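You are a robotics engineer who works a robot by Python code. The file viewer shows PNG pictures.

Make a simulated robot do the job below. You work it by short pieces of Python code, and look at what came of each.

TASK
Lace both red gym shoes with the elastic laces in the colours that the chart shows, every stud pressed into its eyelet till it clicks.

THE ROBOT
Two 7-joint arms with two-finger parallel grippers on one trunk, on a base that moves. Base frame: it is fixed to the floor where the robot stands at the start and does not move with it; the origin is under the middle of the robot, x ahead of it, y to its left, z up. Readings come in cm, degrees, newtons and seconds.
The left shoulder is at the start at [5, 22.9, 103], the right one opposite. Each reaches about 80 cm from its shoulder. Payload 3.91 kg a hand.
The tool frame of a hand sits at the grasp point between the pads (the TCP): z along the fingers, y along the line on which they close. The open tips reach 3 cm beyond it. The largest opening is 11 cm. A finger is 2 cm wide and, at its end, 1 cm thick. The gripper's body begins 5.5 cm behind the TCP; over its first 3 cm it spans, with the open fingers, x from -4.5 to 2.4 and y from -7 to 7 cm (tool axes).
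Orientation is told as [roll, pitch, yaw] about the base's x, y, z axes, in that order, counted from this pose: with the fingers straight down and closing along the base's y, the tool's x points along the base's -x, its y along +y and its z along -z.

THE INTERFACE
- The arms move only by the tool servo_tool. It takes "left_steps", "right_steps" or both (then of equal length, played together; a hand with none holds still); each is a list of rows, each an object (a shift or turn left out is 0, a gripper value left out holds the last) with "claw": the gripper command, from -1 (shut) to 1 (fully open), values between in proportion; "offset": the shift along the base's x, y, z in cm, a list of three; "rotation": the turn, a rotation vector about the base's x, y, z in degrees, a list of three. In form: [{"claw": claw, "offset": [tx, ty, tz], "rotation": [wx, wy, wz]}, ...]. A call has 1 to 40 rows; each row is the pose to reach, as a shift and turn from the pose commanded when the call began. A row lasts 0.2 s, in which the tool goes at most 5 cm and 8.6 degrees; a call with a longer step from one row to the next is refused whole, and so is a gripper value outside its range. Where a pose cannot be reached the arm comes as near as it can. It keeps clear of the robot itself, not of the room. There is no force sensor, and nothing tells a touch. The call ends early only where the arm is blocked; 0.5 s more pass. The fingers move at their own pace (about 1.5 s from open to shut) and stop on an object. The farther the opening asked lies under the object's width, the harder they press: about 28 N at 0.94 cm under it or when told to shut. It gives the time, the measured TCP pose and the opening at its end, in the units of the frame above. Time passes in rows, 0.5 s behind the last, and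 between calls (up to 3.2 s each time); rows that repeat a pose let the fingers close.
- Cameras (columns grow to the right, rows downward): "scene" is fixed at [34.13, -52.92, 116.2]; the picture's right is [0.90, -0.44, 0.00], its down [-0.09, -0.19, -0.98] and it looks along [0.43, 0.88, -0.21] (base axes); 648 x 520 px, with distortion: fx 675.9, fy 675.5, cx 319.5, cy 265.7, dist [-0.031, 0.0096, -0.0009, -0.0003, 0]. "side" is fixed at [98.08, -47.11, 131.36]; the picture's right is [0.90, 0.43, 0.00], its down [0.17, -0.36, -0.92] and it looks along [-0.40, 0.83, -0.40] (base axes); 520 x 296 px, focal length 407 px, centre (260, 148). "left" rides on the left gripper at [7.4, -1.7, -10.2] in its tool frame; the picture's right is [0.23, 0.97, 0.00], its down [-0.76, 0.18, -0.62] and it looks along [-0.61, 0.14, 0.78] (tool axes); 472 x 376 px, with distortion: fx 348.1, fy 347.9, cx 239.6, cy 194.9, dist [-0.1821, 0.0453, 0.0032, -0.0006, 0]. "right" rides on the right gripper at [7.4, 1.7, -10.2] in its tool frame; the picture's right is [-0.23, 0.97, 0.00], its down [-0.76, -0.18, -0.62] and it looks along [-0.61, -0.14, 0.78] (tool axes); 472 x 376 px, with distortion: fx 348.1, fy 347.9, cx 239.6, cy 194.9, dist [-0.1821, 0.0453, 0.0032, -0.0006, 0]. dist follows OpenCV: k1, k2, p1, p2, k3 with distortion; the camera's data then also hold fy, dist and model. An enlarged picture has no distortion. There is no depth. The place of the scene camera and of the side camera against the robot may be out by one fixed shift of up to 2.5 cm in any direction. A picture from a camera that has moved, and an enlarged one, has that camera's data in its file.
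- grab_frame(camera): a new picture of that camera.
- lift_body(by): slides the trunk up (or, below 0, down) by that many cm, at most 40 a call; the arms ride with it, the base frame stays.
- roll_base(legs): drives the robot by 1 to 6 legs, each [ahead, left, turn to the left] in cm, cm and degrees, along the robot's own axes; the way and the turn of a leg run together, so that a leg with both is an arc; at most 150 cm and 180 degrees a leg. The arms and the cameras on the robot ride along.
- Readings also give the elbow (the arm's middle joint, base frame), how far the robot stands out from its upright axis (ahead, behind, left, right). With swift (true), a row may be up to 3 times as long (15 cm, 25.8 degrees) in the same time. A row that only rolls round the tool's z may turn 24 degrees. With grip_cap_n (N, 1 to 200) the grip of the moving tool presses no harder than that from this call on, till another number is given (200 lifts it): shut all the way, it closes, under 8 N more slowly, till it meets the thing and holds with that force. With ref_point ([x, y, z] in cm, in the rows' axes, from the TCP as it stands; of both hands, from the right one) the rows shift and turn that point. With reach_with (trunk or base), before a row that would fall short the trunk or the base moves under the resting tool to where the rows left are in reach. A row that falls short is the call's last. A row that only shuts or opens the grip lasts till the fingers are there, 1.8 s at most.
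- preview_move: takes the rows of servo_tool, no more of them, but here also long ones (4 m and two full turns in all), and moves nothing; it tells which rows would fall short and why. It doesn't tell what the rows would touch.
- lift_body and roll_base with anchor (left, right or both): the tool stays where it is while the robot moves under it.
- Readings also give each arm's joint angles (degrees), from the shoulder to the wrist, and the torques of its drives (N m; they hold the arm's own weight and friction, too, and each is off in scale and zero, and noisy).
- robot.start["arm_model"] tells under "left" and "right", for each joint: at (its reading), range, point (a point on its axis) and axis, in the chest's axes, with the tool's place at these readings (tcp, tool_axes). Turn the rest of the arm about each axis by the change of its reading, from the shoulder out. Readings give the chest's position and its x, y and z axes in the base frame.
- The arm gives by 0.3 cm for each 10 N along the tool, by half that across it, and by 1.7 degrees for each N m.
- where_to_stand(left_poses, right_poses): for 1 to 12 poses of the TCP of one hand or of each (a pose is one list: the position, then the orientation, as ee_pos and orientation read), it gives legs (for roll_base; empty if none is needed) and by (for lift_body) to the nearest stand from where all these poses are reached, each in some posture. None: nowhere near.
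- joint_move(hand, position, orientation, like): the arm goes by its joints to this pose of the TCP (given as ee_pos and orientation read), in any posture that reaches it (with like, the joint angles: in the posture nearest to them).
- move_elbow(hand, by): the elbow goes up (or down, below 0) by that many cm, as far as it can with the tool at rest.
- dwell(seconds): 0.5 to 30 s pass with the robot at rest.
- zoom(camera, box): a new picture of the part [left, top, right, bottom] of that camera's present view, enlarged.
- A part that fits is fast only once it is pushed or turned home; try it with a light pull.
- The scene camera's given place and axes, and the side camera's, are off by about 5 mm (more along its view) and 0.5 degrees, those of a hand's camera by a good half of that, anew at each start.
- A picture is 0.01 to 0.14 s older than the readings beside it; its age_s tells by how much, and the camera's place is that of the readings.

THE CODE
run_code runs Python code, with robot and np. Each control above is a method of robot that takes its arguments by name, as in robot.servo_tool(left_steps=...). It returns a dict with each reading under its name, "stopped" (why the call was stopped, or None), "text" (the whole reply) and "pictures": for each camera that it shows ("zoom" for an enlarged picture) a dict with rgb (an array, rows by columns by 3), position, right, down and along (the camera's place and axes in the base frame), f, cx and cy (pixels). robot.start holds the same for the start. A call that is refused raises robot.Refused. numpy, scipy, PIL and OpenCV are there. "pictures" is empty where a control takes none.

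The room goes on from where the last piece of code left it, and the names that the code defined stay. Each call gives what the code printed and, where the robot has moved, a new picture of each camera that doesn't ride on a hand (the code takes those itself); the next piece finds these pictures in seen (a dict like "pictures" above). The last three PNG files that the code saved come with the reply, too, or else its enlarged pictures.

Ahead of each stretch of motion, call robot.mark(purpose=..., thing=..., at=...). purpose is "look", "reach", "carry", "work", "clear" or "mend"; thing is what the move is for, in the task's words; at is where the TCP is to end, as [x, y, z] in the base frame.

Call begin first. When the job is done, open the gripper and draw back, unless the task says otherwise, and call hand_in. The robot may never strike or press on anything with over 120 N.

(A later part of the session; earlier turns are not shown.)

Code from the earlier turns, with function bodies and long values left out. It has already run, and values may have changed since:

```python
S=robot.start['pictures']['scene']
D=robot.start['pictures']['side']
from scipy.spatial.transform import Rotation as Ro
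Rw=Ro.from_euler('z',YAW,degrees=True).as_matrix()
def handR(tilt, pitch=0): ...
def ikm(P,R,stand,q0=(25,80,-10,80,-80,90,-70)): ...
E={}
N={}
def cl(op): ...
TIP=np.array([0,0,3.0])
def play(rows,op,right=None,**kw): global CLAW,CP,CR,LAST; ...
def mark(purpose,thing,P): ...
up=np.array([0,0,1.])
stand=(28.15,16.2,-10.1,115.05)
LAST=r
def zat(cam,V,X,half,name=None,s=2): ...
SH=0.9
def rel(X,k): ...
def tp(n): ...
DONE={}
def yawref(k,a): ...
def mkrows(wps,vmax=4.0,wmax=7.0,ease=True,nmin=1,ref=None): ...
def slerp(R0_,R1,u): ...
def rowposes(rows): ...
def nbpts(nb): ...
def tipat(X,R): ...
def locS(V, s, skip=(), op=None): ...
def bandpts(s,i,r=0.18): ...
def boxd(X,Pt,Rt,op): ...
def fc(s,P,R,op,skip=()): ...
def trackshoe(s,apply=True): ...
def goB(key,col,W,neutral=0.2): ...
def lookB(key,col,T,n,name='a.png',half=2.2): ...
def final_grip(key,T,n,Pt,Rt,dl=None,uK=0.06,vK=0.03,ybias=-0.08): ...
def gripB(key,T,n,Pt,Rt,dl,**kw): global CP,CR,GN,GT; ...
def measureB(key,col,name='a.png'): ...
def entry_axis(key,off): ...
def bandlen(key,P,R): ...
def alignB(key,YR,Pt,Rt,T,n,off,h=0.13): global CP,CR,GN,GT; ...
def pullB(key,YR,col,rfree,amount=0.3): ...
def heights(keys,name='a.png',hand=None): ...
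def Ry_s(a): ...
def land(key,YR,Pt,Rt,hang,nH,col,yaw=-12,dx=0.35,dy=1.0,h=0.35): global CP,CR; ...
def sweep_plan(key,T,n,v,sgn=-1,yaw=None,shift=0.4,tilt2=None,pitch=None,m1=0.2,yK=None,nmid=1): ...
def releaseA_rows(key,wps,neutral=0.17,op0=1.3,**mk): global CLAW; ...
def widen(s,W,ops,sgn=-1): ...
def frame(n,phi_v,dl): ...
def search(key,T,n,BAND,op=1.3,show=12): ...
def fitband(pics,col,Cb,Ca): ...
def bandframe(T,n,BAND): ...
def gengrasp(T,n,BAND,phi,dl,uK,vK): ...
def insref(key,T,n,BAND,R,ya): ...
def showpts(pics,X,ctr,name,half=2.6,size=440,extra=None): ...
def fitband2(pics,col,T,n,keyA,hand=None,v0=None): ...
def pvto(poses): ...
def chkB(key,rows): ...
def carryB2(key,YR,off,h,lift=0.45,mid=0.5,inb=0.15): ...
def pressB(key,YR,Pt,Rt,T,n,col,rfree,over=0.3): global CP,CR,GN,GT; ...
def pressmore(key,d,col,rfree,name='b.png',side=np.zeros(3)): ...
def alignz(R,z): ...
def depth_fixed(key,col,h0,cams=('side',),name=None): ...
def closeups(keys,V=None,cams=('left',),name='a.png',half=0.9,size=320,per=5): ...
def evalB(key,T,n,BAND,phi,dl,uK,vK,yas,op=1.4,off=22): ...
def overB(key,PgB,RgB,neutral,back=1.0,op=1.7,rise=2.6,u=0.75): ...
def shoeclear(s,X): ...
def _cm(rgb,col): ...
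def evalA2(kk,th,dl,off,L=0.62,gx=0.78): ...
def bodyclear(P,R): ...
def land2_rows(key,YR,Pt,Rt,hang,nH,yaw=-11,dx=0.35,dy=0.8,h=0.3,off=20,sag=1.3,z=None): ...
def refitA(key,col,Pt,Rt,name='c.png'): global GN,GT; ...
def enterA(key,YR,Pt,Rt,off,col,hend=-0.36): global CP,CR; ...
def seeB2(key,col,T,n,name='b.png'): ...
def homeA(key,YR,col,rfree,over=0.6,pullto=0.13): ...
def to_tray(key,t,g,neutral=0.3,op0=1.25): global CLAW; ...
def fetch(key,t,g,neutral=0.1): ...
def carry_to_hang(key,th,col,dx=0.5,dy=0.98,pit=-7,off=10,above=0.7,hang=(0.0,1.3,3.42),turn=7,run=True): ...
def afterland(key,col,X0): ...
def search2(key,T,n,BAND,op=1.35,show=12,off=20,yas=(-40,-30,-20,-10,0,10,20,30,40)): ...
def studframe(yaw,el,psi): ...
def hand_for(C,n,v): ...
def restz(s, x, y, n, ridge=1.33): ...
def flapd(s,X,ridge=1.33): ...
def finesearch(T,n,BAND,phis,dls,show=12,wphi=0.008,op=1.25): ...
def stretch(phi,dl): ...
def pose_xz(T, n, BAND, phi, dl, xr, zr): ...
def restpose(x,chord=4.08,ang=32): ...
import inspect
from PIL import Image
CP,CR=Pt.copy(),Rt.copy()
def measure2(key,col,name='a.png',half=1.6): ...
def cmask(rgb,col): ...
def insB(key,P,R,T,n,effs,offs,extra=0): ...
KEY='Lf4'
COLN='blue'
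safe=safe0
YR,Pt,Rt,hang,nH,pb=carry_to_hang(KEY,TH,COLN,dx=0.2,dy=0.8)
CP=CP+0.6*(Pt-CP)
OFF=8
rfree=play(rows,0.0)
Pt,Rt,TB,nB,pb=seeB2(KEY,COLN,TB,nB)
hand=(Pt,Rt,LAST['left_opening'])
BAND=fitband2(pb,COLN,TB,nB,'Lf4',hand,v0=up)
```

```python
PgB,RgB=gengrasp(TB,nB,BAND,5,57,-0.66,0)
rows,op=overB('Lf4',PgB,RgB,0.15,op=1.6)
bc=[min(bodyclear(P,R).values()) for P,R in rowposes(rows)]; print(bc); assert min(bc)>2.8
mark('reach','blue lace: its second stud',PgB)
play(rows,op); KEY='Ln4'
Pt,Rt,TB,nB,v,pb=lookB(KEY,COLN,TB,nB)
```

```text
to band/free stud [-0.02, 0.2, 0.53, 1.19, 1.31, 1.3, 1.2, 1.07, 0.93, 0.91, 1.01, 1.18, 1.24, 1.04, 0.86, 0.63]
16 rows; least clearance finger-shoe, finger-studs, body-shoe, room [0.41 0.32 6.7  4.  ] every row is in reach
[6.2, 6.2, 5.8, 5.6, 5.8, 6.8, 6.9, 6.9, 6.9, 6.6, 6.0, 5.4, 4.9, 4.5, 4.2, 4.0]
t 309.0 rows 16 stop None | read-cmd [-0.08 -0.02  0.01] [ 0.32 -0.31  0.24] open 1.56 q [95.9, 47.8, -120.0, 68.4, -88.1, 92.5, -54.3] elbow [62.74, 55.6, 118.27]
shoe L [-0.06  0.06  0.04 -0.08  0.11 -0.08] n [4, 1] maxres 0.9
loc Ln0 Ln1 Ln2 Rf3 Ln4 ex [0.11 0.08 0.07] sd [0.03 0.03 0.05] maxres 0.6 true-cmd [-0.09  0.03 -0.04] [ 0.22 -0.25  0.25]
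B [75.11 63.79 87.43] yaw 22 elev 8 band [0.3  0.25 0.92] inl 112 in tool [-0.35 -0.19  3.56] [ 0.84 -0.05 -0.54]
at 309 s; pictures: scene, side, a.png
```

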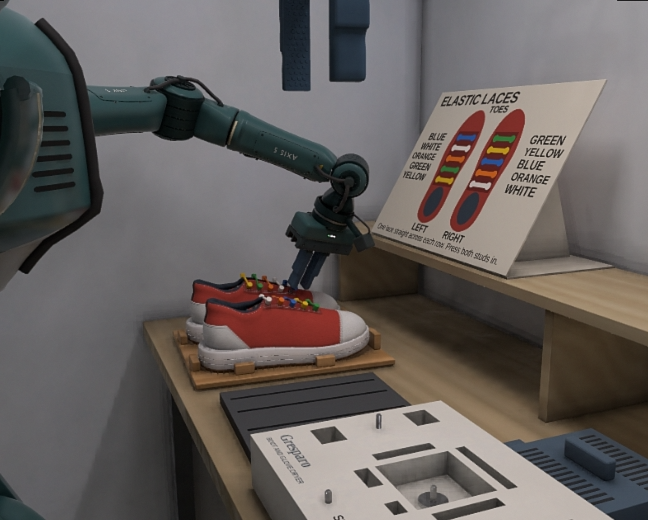

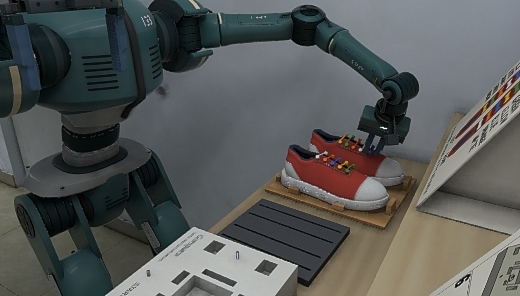

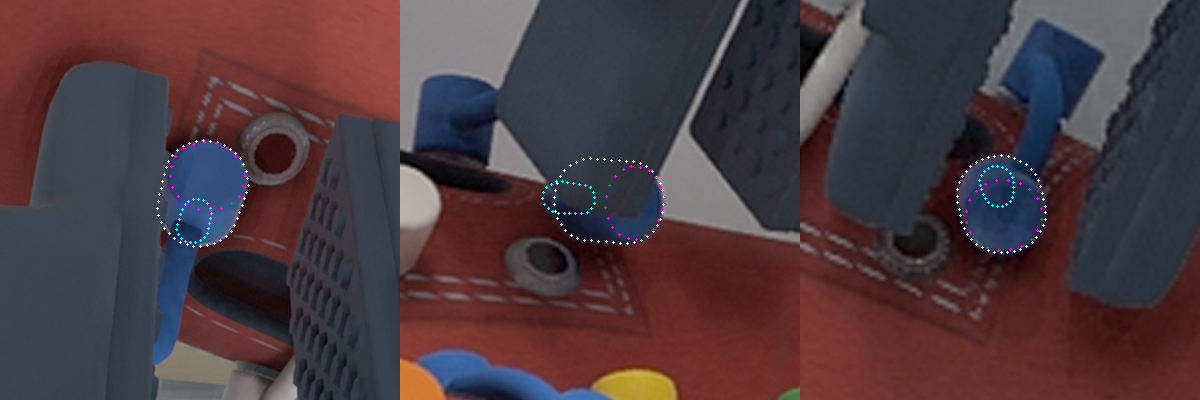

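```python
P,R,gt,g=final_grip(KEY,TB,nB,Pt,Rt,57,uK=0.23,vK=0,ybias=-0.17)
c=fc('L',P,R,1.6); assert min(c)>0.1,c
gripB(KEY,TB,nB,Pt,Rt,57,uK=0.23,vK=0,ybias=-0.17)
Pt,Rt,T_,n_,pb,e=measureB(KEY,COLN)
YR=yawref(KEY,-16)
wps,ref=carryB2(KEY,YR,11,0.26,lift=0.4,mid=0.55); rows,op=mkrows(wps,vmax=0.8,ref=ref); o=chkB(KEY,rows); safe(rows,(KEY,))
```

```text
delta 57 -> 57 shift [ 0.09 -0.17  0.93] contact 0.6 clear [0.33, 0.4, 0.63, 0.9]
delta 57 -> 57 shift [ 0.09 -0.17  0.93] contact 0.6 clear [0.33, 0.4, 0.63, 0.9]
t 310.4 rows 5 stop None | read-cmd [0.09 0.05 0.06] [0.   0.38 0.02] open 0.77 q [94.7, 47.5, -120.1, 67.3, -88.2, 91.8, -54.9] elbow [63.02, 55.38, 117.82]
shoe L [-0.04  0.09  0.03 -0.07  0.11 -0.07] n [4, 0] maxres 0.7
loc Ln0 Ln1 Ln2 Ln3 ex [0.05 0.12 0.03] sd [0.04 0.03 0.09] maxres 0.6 true-cmd [ 0.    0.13 -0.  ] [-0.04  0.37  0.01]
inl 28 in tool [-0.57  0.02  2.99] [ 0.88 -0.02 -0.48] was [-0.44  0.    2.64] [ 0.84 -0.   -0.54] tip rel [ 0.61  1.43 -0.7 ] axis [-70.6  77.6] eyelet [-33.   14.5]
finger, pin-surf, pin-obst, head-surf, band
[[0.7  0.34 0.83 0.31 3.77]
 [0.88 0.47 0.84 0.5  3.85]
 [0.96 0.48 0.72 0.61 3.98]
 [0.91 0.49 0.56 0.73 4.13]
 [0.82 0.5  0.43 0.86 4.28]
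 [0.74 0.52 0.34 0.97 4.38]
 [0.69 0.52 0.28 1.04 4.43]
 [0.64 0.5  0.24 1.07 4.45]
 [0.6  0.48 0.22 1.04 4.45]
 [0.57 0.46 0.22 0.99 4.43]]
10 rows; least clearance finger-shoe, finger-studs, body-shoe, room [0.71 0.57 6.4  3.7 ] every row is in reach
at 310 s; pictures: scene, side, a.png
```

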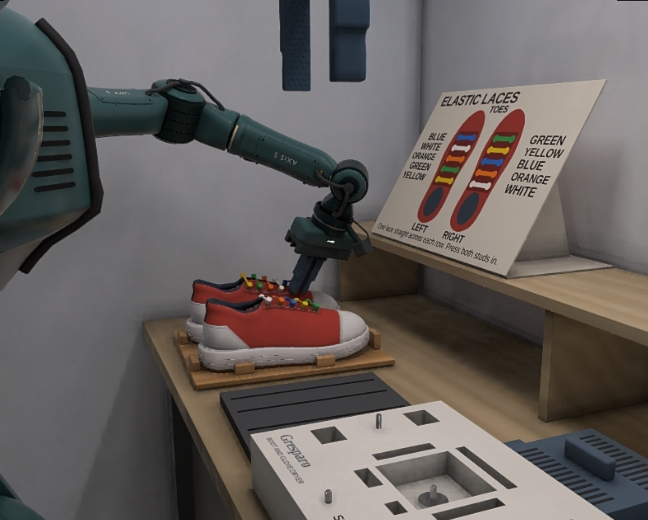

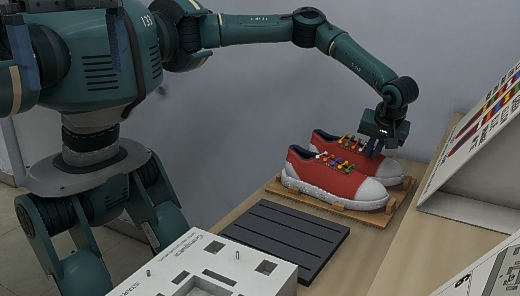

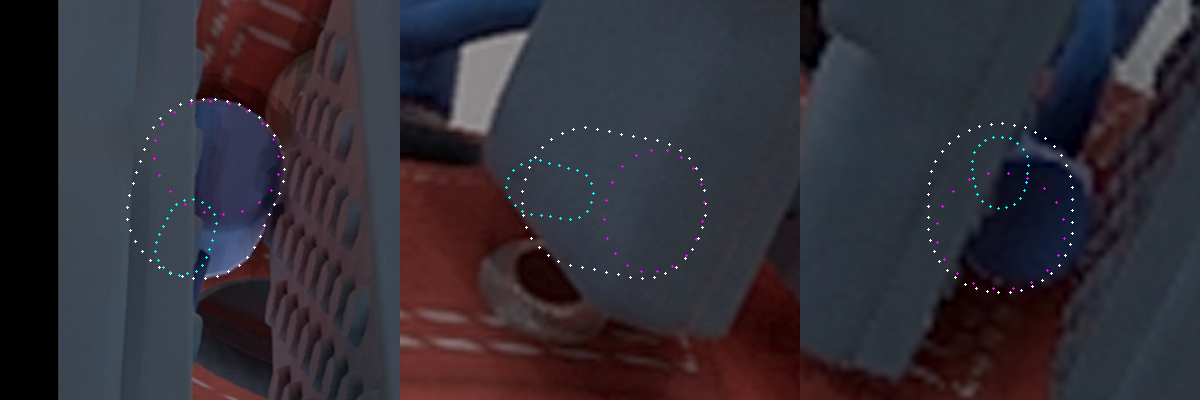

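```python
mark('carry','blue lace: second stud to its eyelet',wps[-1][0])
rfree=play(rows,0.0)
Pt,Rt,T_,n_,pb,e=measureB(KEY,COLN)
```

```text
t 312.9 rows 10 stop None | read-cmd [-0.03 -0.16  0.08] [-0.36 -0.24 -0.09] open 0.77 q [79.2, 48.8, -99.8, 28.1, -51.1, 106.0, -114.2] elbow [62.19, 55.9, 112.63]
shoe L [-0.05  0.07  0.03 -0.06  0.1  -0.05] n [4, 3] maxres 0.7
loc Ln0 Ln1 Ln2 ex [ 0.01 -0.04 -0.06] sd [0.04 0.04 0.1 ] maxres 0.8 true-cmd [ 0.01  0.01 -0.01] [-0.58 -0.23 -0.2 ]
inl 86 in tool [-0.4  -0.04  2.67] [ 0.84 -0.03 -0.55] was [-0.44  0.    2.64] [ 0.84 -0.   -0.54] tip rel [-0.    0.1   0.28] axis [-21.9  13.3] eyelet [-33.   14.5]
at 313 s; pictures: scene, side, a.png
```

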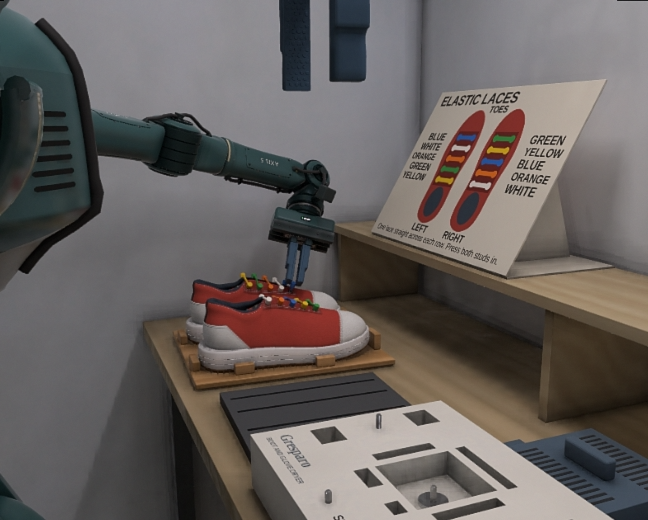

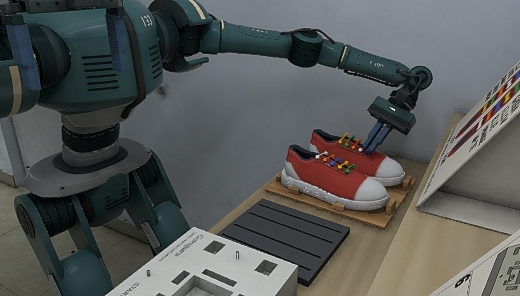

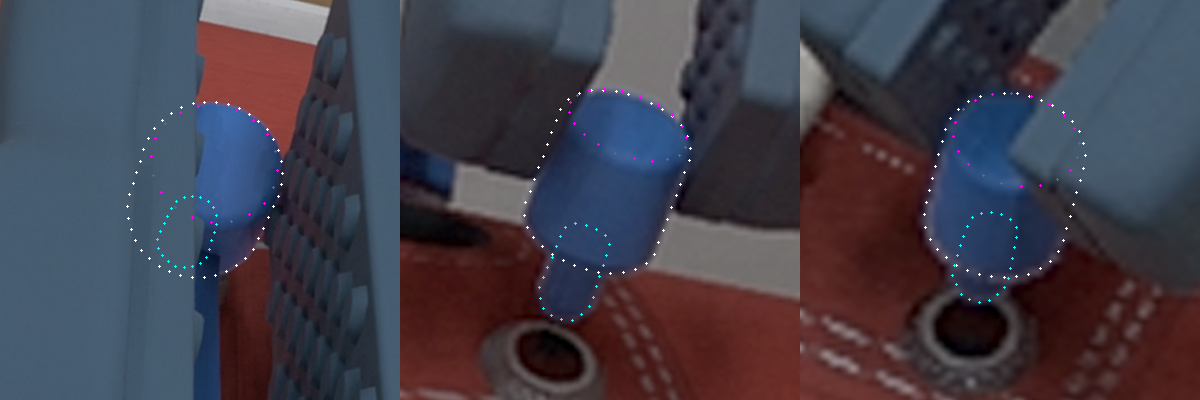

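```python
pressB(KEY,YR,Pt,Rt,T_,n_,COLN,rfree,over=0.64)
```

```text
off 10.9 end clear [0.39, 0.51, 0.22, 0.49] {'R': 8.4, 'L': 5.9, 'Rbox': 7.7, 'Lbox': 4.9, 'wall': 8.1, 'shelf': 4.1, 'dryer': 48.4}
t 314.3 rows 6 stop None | read-cmd [ 0.17 -0.35  0.49] [-0.28  0.52 -0.1 ] open 0.77 q [85.4, 52.4, -108.8, 41.8, -54.4, 97.5, -105.6] elbow [61.15, 57.52, 114.58]
  press force [ 0.67  4.68 -8.6 ] -9.5
shoe L [-0.04  0.08  0.03 -0.06  0.09 -0.03] n [4, 2] maxres 0.9
loc Ln0 Ln1 Ln2 ex [ 0.05 -0.02 -0.08] sd [0.04 0.03 0.1 ] maxres 1.0 true-cmd [ 0.13 -0.25  0.43] [-0.32  0.39 -0.12]
  underside: outline [ 0.03  0.03 -0.12] inl 52 by hand [ 0.03  0.03 -0.12]
at 314 s; pictures: scene, side, b.png
```

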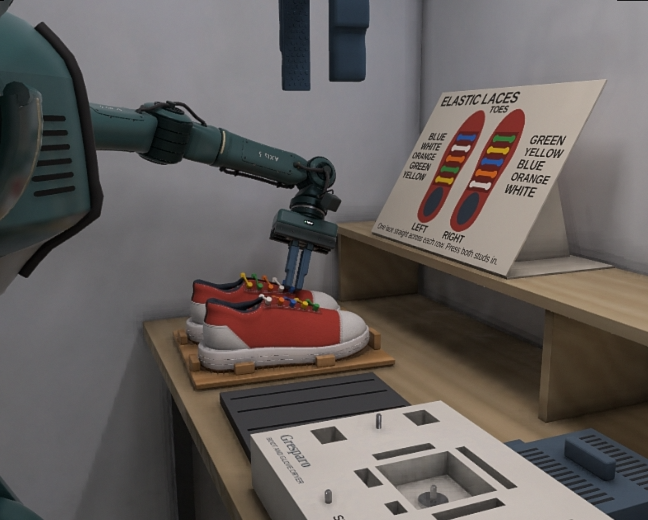

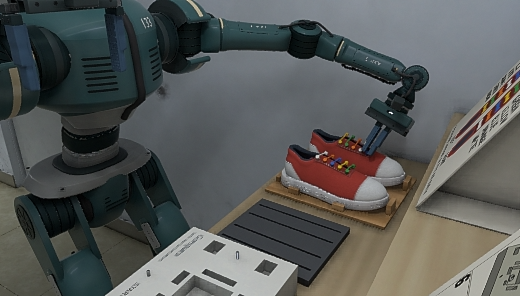

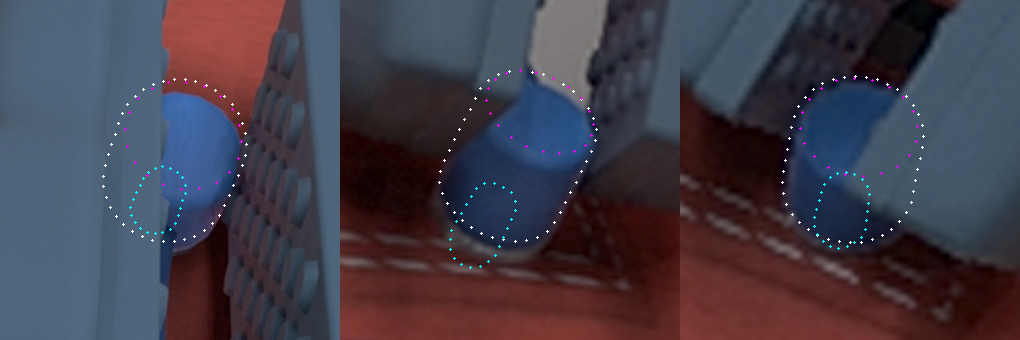

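```python
pullB(KEY,YR,COLN,rfree,amount=0.06)
DONE[KEY]=COLN
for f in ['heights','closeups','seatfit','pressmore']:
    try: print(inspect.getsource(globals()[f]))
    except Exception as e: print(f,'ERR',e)
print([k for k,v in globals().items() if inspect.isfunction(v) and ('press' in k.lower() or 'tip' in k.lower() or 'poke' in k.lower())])
```

```text
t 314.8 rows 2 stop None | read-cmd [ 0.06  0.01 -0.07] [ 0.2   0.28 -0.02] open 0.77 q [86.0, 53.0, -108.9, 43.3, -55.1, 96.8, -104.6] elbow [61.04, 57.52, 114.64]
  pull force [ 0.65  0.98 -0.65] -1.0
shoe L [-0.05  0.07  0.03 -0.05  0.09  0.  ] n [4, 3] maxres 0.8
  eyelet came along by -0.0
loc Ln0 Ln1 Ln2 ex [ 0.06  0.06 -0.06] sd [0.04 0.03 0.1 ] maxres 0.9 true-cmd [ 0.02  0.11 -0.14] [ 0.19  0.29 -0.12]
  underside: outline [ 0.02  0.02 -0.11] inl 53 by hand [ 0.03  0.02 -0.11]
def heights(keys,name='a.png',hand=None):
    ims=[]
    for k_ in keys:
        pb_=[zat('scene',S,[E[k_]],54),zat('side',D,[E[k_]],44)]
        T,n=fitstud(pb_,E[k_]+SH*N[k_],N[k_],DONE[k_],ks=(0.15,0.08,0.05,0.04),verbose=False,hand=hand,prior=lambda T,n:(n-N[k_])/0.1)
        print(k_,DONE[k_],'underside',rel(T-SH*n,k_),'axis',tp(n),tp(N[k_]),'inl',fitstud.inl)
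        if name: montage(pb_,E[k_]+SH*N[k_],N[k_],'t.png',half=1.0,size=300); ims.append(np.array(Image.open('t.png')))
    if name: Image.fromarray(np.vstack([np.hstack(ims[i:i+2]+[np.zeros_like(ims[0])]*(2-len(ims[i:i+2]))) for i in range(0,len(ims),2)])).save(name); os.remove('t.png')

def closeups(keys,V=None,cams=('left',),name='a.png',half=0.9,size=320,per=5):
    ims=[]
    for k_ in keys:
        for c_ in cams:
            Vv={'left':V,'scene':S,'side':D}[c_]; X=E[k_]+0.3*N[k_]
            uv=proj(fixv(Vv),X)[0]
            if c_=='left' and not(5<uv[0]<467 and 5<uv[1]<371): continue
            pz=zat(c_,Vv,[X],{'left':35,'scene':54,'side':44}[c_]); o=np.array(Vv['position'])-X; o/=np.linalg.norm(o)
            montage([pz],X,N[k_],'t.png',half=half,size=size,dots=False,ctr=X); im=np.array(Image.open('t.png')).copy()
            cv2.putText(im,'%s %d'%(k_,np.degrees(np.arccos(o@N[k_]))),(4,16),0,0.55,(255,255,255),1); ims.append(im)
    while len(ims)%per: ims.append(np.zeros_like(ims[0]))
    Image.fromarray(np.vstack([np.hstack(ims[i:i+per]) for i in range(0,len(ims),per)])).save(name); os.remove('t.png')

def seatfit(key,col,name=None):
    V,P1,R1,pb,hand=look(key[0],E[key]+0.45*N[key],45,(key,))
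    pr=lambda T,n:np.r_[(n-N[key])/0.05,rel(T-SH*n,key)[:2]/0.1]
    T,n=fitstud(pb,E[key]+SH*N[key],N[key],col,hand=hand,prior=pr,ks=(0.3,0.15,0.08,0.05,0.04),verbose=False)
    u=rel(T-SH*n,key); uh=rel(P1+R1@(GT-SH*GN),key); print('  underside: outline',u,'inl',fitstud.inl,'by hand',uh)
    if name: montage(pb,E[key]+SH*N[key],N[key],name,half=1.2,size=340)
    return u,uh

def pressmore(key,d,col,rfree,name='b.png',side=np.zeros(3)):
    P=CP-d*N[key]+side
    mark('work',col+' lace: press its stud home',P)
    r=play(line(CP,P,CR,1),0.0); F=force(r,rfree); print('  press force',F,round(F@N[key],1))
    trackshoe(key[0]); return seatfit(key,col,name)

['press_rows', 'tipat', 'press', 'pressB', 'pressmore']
at 315 s; pictures: scene, side, a.png
```

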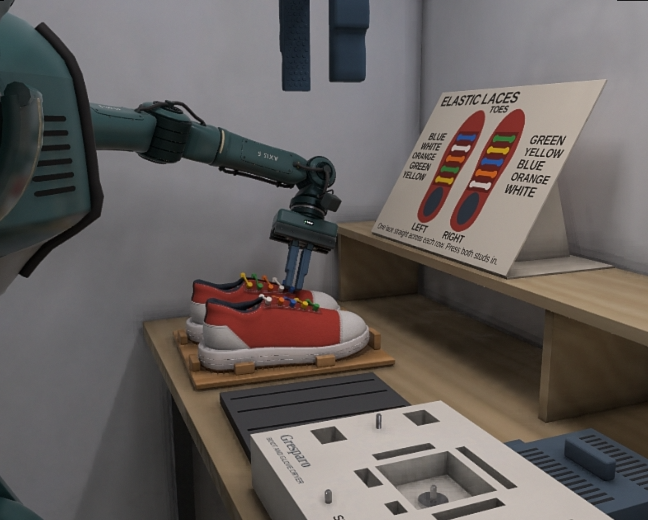

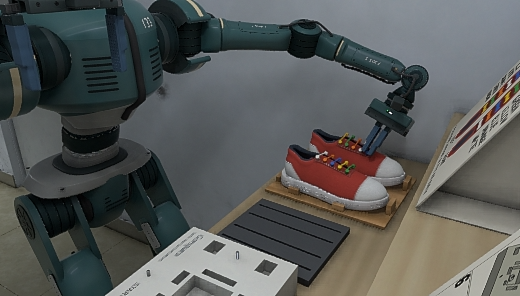

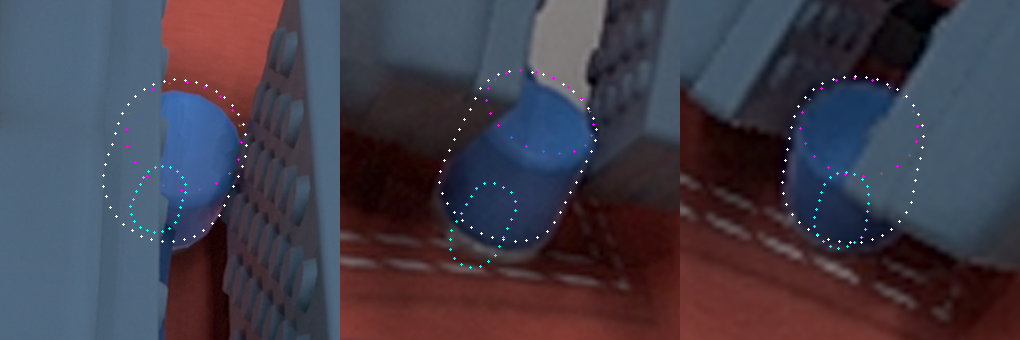

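```python
trackshoe('R')
hand=(CP,CR,0.77)
heights(['Rn%d'%i for i in range(5)]+['Ln%d'%i for i in range(4)],'a.png',hand=hand)
heights(['Rf%d'%i for i in range(5)],'b.png',hand=hand)
heights(['Lf%d'%i for i in range(4)],'c.png',hand=hand)
```

```text
shoe R [-0.09 -0.04  0.01 -0.    0.05 -0.46] n [5, 5] maxres 0.8
Rn0 white underside [-0.01 -0.03 -0.06] axis [-41.1   6.2] [-43.6   7.7] inl 95
Rn1 orange underside [ 0.03  0.01 -0.07] axis [-39.2  13.1] [-40.1  14.8] inl 88
Rn2 blue underside [ 0.02 -0.01 -0.08] axis [-32.2  13.1] [-34.   15.2] inl 93
Rn3 yellow underside [ 0.01  0.   -0.05] axis [-29.2  15.4] [-28.5  16.3] inl 92
Rn4 green underside [ 0.02  0.03 -0.08] axis [-25.1  15.1] [-23.8  17.6] inl 90
Ln0 yellow underside [ 0.03 -0.01 -0.03] axis [-54.3  14.4] [-54.7  18.6] inl 95
Ln1 green underside [ 0.   -0.06 -0.05] axis [-46.9  10.7] [-53.8  15.6] inl 88
Ln2 orange underside [ 0.03  0.02 -0.09] axis [-48.7   7.3] [-47.9  12.3] inl 87
Ln3 white underside [ 0.03  0.01 -0.09] axis [-40.1   9.9] [-40.9  11.4] inl 69
Rf0 white underside [-0.01 -0.08 -0.12] axis [56.1 16.6] [54.6 19.2] inl 67
Rf1 orange underside [-0.01 -0.1  -0.11] axis [56.  15.2] [53.8 16.2] inl 47
Rf2 blue underside [-0.01 -0.07 -0.08] axis [49.8 11. ] [47.8 12.7] inl 57
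Rf3 yellow underside [-0.01 -0.02 -0.06] axis [41.  9.] [40.8 11.8] inl 69
Rf4 green underside [-0.02  0.04 -0.02] axis [28.8 14.4] [32.9 14.8] inl 78
Lf0 yellow underside [-0.06 -0.1  -0.14] axis [47.5  8.7] [43.6  8.2] inl 75
Lf1 green underside [ 0.01 -0.11 -0.13] axis [42.4 13.8] [40.  15.3] inl 84
Lf2 orange underside [ 0.03 -0.08 -0.1 ] axis [40.1 13.6] [34.  15.5] inl 82
Lf3 white underside [ 0.02  0.1  -0.02] axis [26.5 14.9] [28.4 16.5] inl 21
at 315 s; pictures: a.png, b.png, c.png
```

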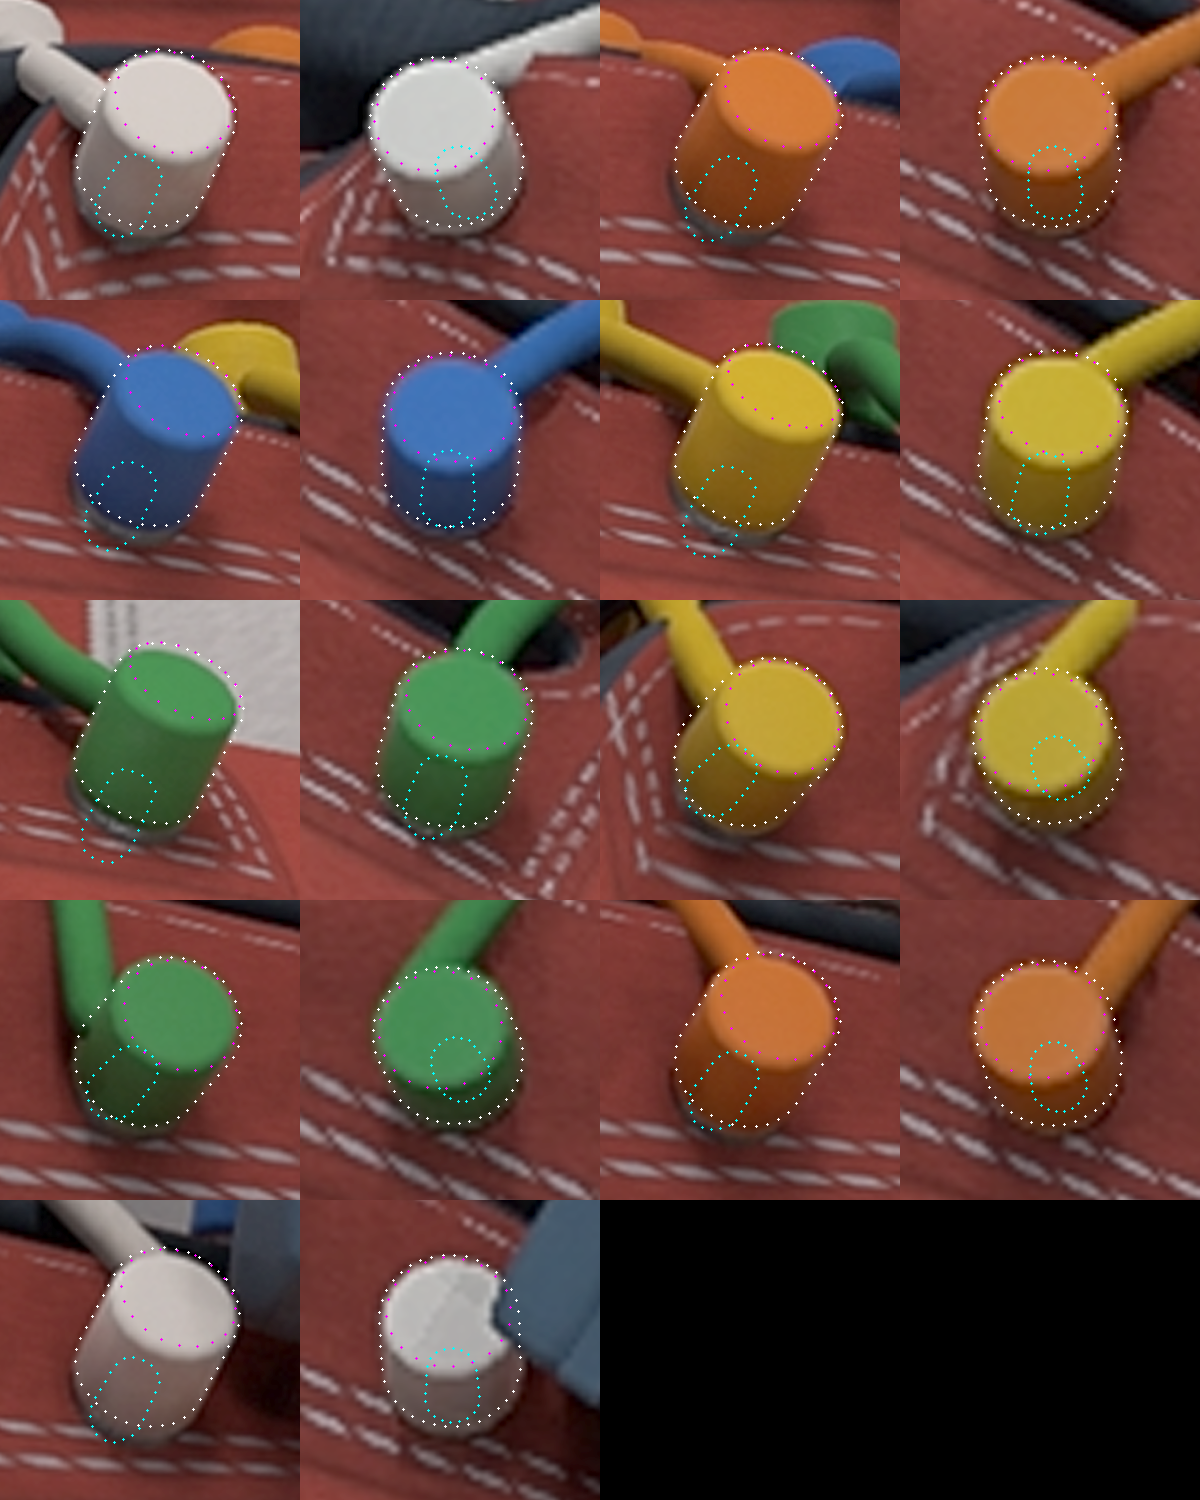

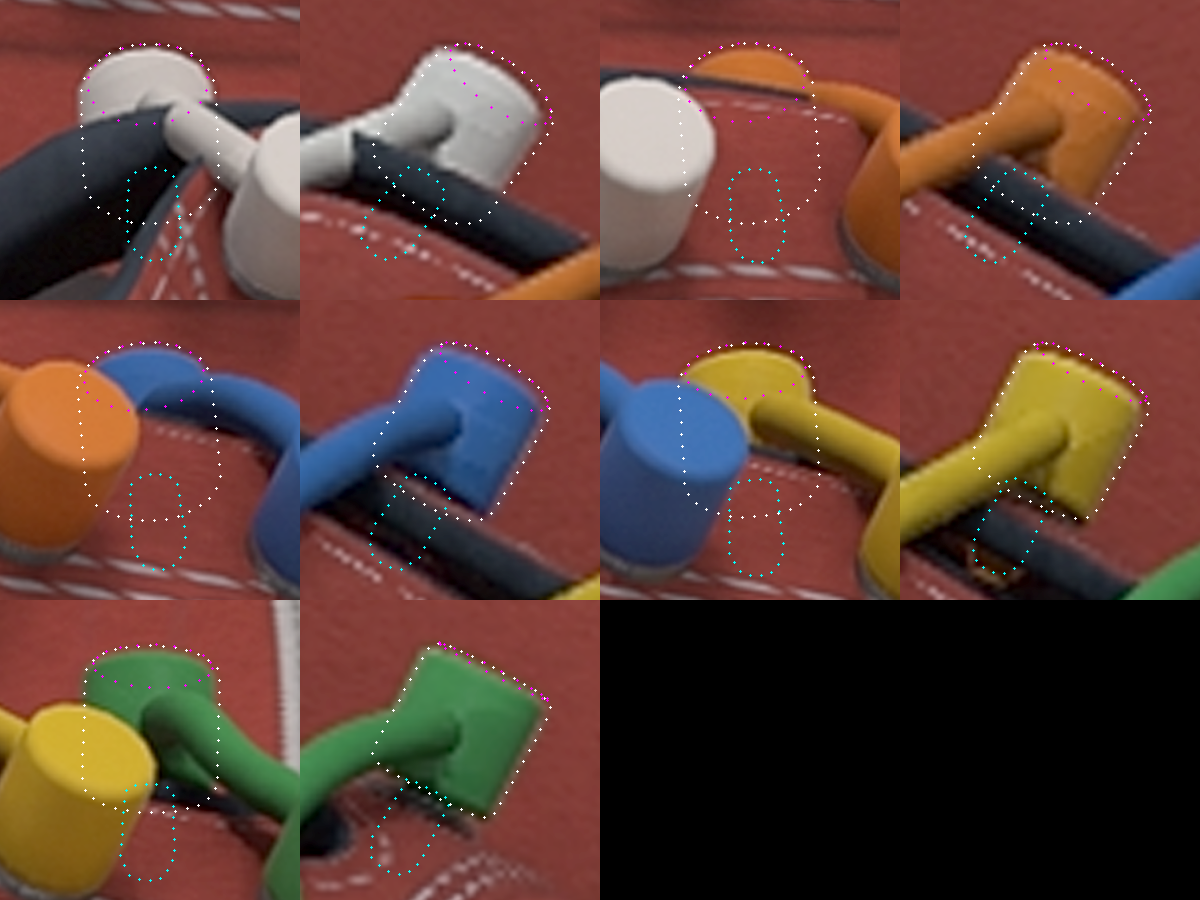

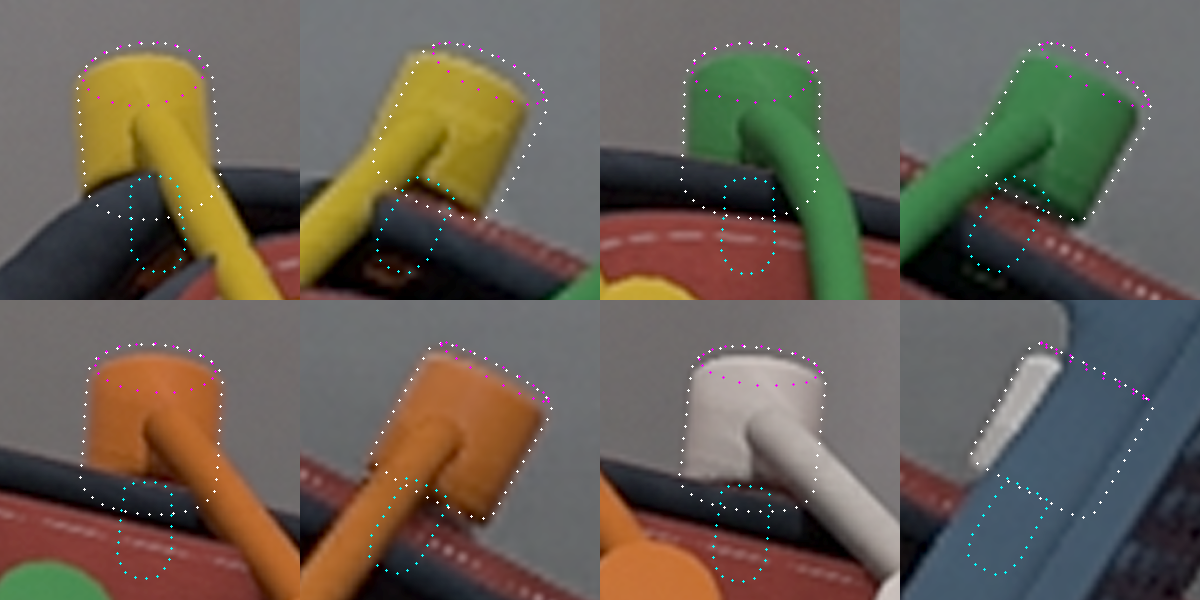

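```python
print(TIP)
def tippose(k,h,lean,pit=None,yaw=0):
    t_,p_=tp(N[k]); R=handR(lean,p_ if pit is None else pit)
    R=Ro.from_rotvec(-R[:,2]*np.radians(yaw)).as_matrix()@R
    X=E[k]+(SH-0.05)*N[k]; z=-R[:,2]; ang=np.arccos(z@N[k])
    d=z-N[k]*(z@N[k]); X=X+(0.38*d/np.linalg.norm(d) if ang>0.03 else 0)   # the rim's highest point under the flat tip
    return tipat(X+h*N[k],R),R
for k_,lean in [('Rf4',25),('Rf4',30),('Rf3',28),('Rf3',33),('Rf2',30),('Rf2',35),('Rf1',30),('Rf1',35),('Rf0',33)]:
    P,R=tippose(k_,0,lean); print(k_,tp(N[k_]),tp(-R[:,2]),fc('R',P,R,0.0,(k_,)),bodyclear(P,R),ikm(P,R,stand,LAST['left_joint angles'])[0])
```

```text
[0. 0. 3.]
Rf4 [32.9 14.8] [25.  14.8] [1.02, 1.27, 0.69, 1.11] {'R': 7.1, 'L': 6.4, 'Rbox': 7.2, 'Lbox': 5.8, 'wall': 16.5, 'shelf': 6.5, 'dryer': 40.7} [  88.   60. -102.   69.  -59.   86.  -79.]
Rf4 [32.9 14.8] [30.  14.8] [1.02, 1.25, 0.68, 1.11] {'R': 7.2, 'L': 6.1, 'Rbox': 7.5, 'Lbox': 5.2, 'wall': 14.7, 'shelf': 6.7, 'dryer': 42.0} [  86.   60. -101.   67.  -54.   86.  -82.]
Rf3 [40.8 11.8] [28.  11.8] [0.93, 1.2, 0.63, 1.02] {'R': 7.7, 'L': 6.4, 'Rbox': 8.1, 'Lbox': 5.6, 'wall': 15.1, 'shelf': 9.7, 'dryer': 41.3} [ 85.  66. -97.  77. -59.  83. -79.]
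Rf3 [40.8 11.8] [33.  11.8] [0.97, 1.19, 0.62, 1.03] {'R': 8.0, 'L': 5.4, 'Rbox': 8.3, 'Lbox': 4.9, 'wall': 13.3, 'shelf': 9.8, 'dryer': 42.6} [ 83.  67. -96.  75. -55.  83. -82.]
Rf2 [47.8 12.7] [30.  12.7] [0.83, 1.2, 0.62, 0.99] {'R': 8.1, 'L': 5.8, 'Rbox': 8.1, 'Lbox': 5.2, 'wall': 14.1, 'shelf': 11.3, 'dryer': 41.9} [ 84.  70. -96.  81. -58.  83. -78.]
Rf2 [47.8 12.7] [35.  12.7] [0.9, 1.2, 0.62, 1.0] {'R': 8.0, 'L': 4.9, 'Rbox': 8.1, 'Lbox': 4.5, 'wall': 12.5, 'shelf': 11.5, 'dryer': 43.1} [ 81.  70. -95.  78. -53.  83. -82.]
Rf1 [53.8 16.2] [30.  16.2] [0.72, 1.15, 0.6, 0.94] {'R': 7.7, 'L': 5.7, 'Rbox': 7.8, 'Lbox': 5.0, 'wall': 14.0, 'shelf': 11.9, 'dryer': 41.9} [ 85.  71. -98.  82. -57.  86. -77.]
Rf1 [53.8 16.2] [35.  16.2] [0.79, 1.16, 0.6, 0.96] {'R': 8.2, 'L': 4.7, 'Rbox': 8.0, 'Lbox': 4.2, 'wall': 12.3, 'shelf': 12.1, 'dryer': 43.2} [ 82.  72. -96.  80. -52.  86. -80.]
Rf0 [54.6 19.2] [33.  19.2] [0.69, 1.07, 0.56, 0.87] {'R': 8.2, 'L': 4.9, 'Rbox': 8.0, 'Lbox': 4.1, 'wall': 12.9, 'shelf': 12.9, 'dryer': 42.6} [ 84.  73. -98.  83. -54.  87. -77.]
at 315 s; pictures: none, as the robot has not moved
```

```python
before={k_:[zat('scene',S,[E[k_]],54),zat('side',D,[E[k_]],44)] for k_ in ['Rf2']}
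Ph,Rh=tippose('Rf4',0.55,31,yaw=0)
n=N['Ln4']; neutral=0.15; op0=1.12
P0=CP-neutral*n; X0=P0+CR@TIP; X1=X0+0.9*n-1.0*CR[:,2]; X3=Ph+Rh@TIP
Rm=slerp(CR,Rh,0.6); Xm=0.35*X1+0.65*X3; Xm[2]=max(X1[2],X3[2])+0.7
off=[round(float(x),3) for x in P0-CP]
pre=[dict(offset=off,rotation=[0,0,0],claw=-1.0),dict(offset=off,rotation=[0,0,0],claw=cl(op0))]
c0=CP.copy(); CP[:]=P0; CLAW=op0
rows,op=mkrows([(tipat(X1,CR),CR,op0+0.1),(tipat(Xm,Rm),Rm,0.3),(Ph,Rh,0.0)],vmax=2.0); CP[:]=c0
for r_ in rows: r_['offset']=[round(a+b,3) for a,b in zip(r_['offset'],off)]
rows=pre+rows
safe(rows,('Ln4',),fmin=0.0)
for (P,R),r_ in zip(rowposes(rows),rows):
    o_=max(0.0,(r_['claw']+1)*5.5); print((Rw.T@(P+R@TIP)).round(1),tp(-R[:,2]),round(o_,2),round(boxd(nbpts('Ln4'),P,R,max(o_,0.01)).min(),2),round(boxd(bandpts('L',4),P,R,max(o_,0.01)).min(),2),min(bodyclear(P,R).values()))
```

```text
8 rows; least clearance finger-shoe, finger-studs, body-shoe, room [ 0.3  -0.01  6.3   3.6 ] every row is in reach
Traceback (most recent call last):
  File "code268", line 12, in <module>
    safe(rows,('Ln4',),fmin=0.0)
    ~~~~^^^^^^^^^^^^^^^^^^^^^^^^
  File "code70", line 26, in safe
    assert txt.startswith('every row') and o[:,:2].min()>fmin and o[:,2:].min()>bmin
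           ^^^^^^^^^^^^^^^^^^^^^^^^^^^^^^^^^^^^^^^^^^^^^^^^^^^^^^^^^^^^^^^^^^^^^^^^^
AssertionError
at 315 s; pictures: scene, side, 2905_zoom.png, 2906_zoom.png
```

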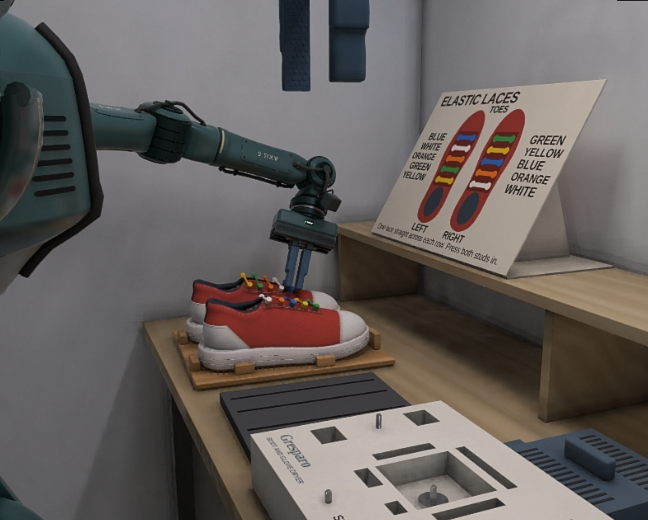

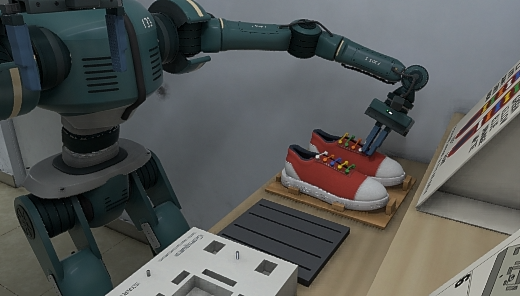

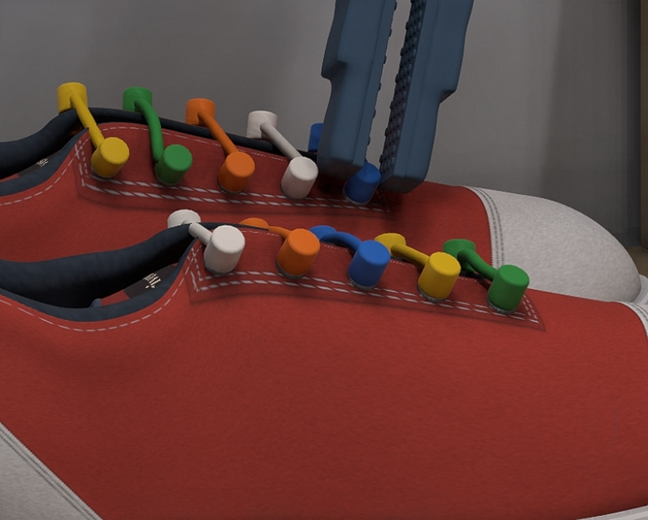

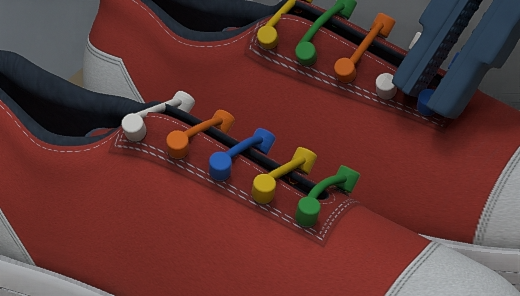

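```python
P0=CP-neutral*n-0.08*CR[:,1]; print(Rw.T@(-CR[:,1])); X0=P0+CR@TIP; X1=X0+0.9*n-1.0*CR[:,2]
off=[round(float(x),3) for x in P0-CP]; off0=[round(float(x),3) for x in -neutral*n]
pre=[dict(offset=off0,rotation=[0,0,0],claw=-1.0),dict(offset=off,rotation=[0,0,0],claw=cl(op0))]
c0=CP.copy(); CP[:]=P0; CLAW=op0
rows,op=mkrows([(tipat(X1,CR),CR,op0+0.1),(tipat(Xm,Rm),Rm,0.3),(Ph,Rh,0.0)],vmax=1.6); CP[:]=c0
for r_ in rows: r_['offset']=[round(a+b,3) for a,b in zip(r_['offset'],off)]
rows=pre+rows
for (P,R),r_ in zip(rowposes(rows),rows):
    o_=max(0.0,(r_['claw']+1)*5.5); print((Rw.T@(P+R@TIP)).round(1),tp(-R[:,2]),round(o_,2),[round(boxd(O,P,R,max(o_,0.74 if r_ is rows[0] else 0.01)).min(),2) for O in (nbpts('Ln3'),nbpts('Ln4'),bandpts('L',4),nbpts('Rf4'))],min(bodyclear(P,R).values()))
safe(rows,('Ln4',),fmin=0.0)
```

```text
[ 0.95 -0.14 -0.29]
[74.3 62.5 87.5] [23.6 20.6] 0.0 [np.float64(0.18), np.float64(-0.12), np.float64(0.15), np.float64(7.15)] 4.0
[74.4 62.5 87.5] [23.6 20.6] 1.12 [np.float64(0.07), np.float64(0.05), np.float64(0.25), np.float64(7.15)] 3.9
[74.8 62.5 88.6] [23.6 20.6] 1.21 [np.float64(0.9), np.float64(0.54), np.float64(0.79), np.float64(7.32)] 3.5
[74.9 62.2 89.3] [23.7 20.5] 1.18 [np.float64(1.37), np.float64(1.11), np.float64(1.46), np.float64(7.14)] 3.5
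[74.8 60.5 89.6] [25.  19.6] 0.89 [np.float64(2.18), np.float64(2.1), np.float64(2.66), np.float64(5.78)] 4.0
[74.7 58.2 89.8] [27.  18.2] 0.48 [np.float64(4.01), np.float64(3.99), np.float64(4.73), np.float64(4.0)] 4.9
[74.6 56.4 89.7] [28.6 16.9] 0.23 [np.float64(5.57), np.float64(5.55), np.float64(6.29), np.float64(2.88)] 5.6
[74.6 55.  89. ] [30.  15.7] 0.08 [np.float64(6.44), np.float64(6.38), np.float64(7.1), np.float64(1.64)] 5.8
[74.6 54.  88.3] [31.  14.8] 0.0 [np.float64(6.9), np.float64(6.81), np.float64(7.52), np.float64(0.5)] 5.6
9 rows; least clearance finger-shoe, finger-studs, body-shoe, room [0.29 0.07 6.3  3.5 ] every row is in reach
at 315 s; pictures: scene, side
```

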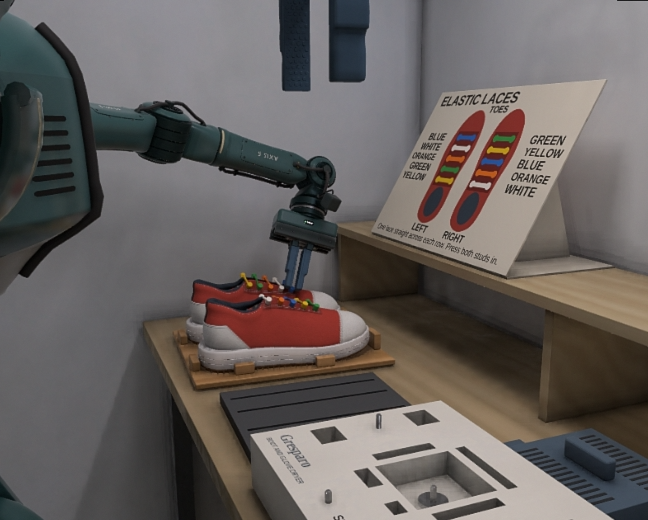

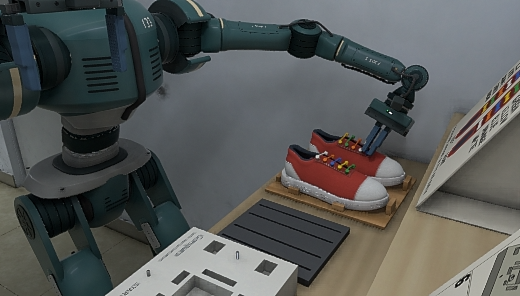

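```python
rows[0]['offset']=list(off)
mark('reach',"right shoe: far stud of the green lace",Ph)
rfree=play(rows,0.0)
trackshoe('R'); trackshoe('L')
V=robot.grab_frame(camera='left')['pictures']['left']; Pt,Rt=locS(V,'R',())
print('tip rel',rel(Pt+Rt@TIP,'Rf4'),LAST['left_opening'])
Image.fromarray(V['rgb']).resize((944,752)).save('a.png')
closeups(['Rf4','Rf3','Rf2','Rf1','Rf0'],V,cams=('left','side'),name='b.png',per=4,size=300)
heights(['Ln4','Lf4','Lf3','Ln3'],'c.png',hand=(Pt,Rt,0.0))
```

```text
t 317.0 rows 9 stop None | read-cmd [ 0.09 -0.09  0.11] [0.15 0.5  0.09] open 0.03 q [86.5, 59.1, -104.9, 64.6, -51.1, 84.7, -84.5] elbow [58.8, 60.16, 115.08]
shoe R [-0.09 -0.04  0.01 -0.02  0.07 -0.43] n [5, 5] maxres 0.8
shoe L [-0.06  0.09  0.03 -0.05  0.14  0.1 ] n [5, 3] maxres 1.0
loc Rn0 Rf0 Rn1 Rf1 Rn2 Rf2 Rn3 Rf3 Rn4 ex [ 0.    0.08 -0.17] sd [0.03 0.03 0.04] maxres 1.1 true-cmd [ 0.2  -0.03  0.15] [0.19 0.3  0.01]
tip rel [ 0.17 -0.48  1.56] 0.03
Ln4 blue underside [ 0.02 -0.02 -0.1 ] axis [-28.5  13.9] [-32.9  14.6] inl 70
Lf4 blue underside [-0.03 -0.19 -0.1 ] axis [35.3 23.3] [23.7 17.8] inl 67
Lf3 white underside [0.16 0.42 0.1 ] axis [32.7 18.9] [28.4 16.5] inl 37
Ln3 white underside [ 0.4   0.45 -0.61] axis [-47.5  -0.4] [-40.9  11.5] inl 53
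at 317 s; pictures: scene, side, a.png, b.png, c.png
```

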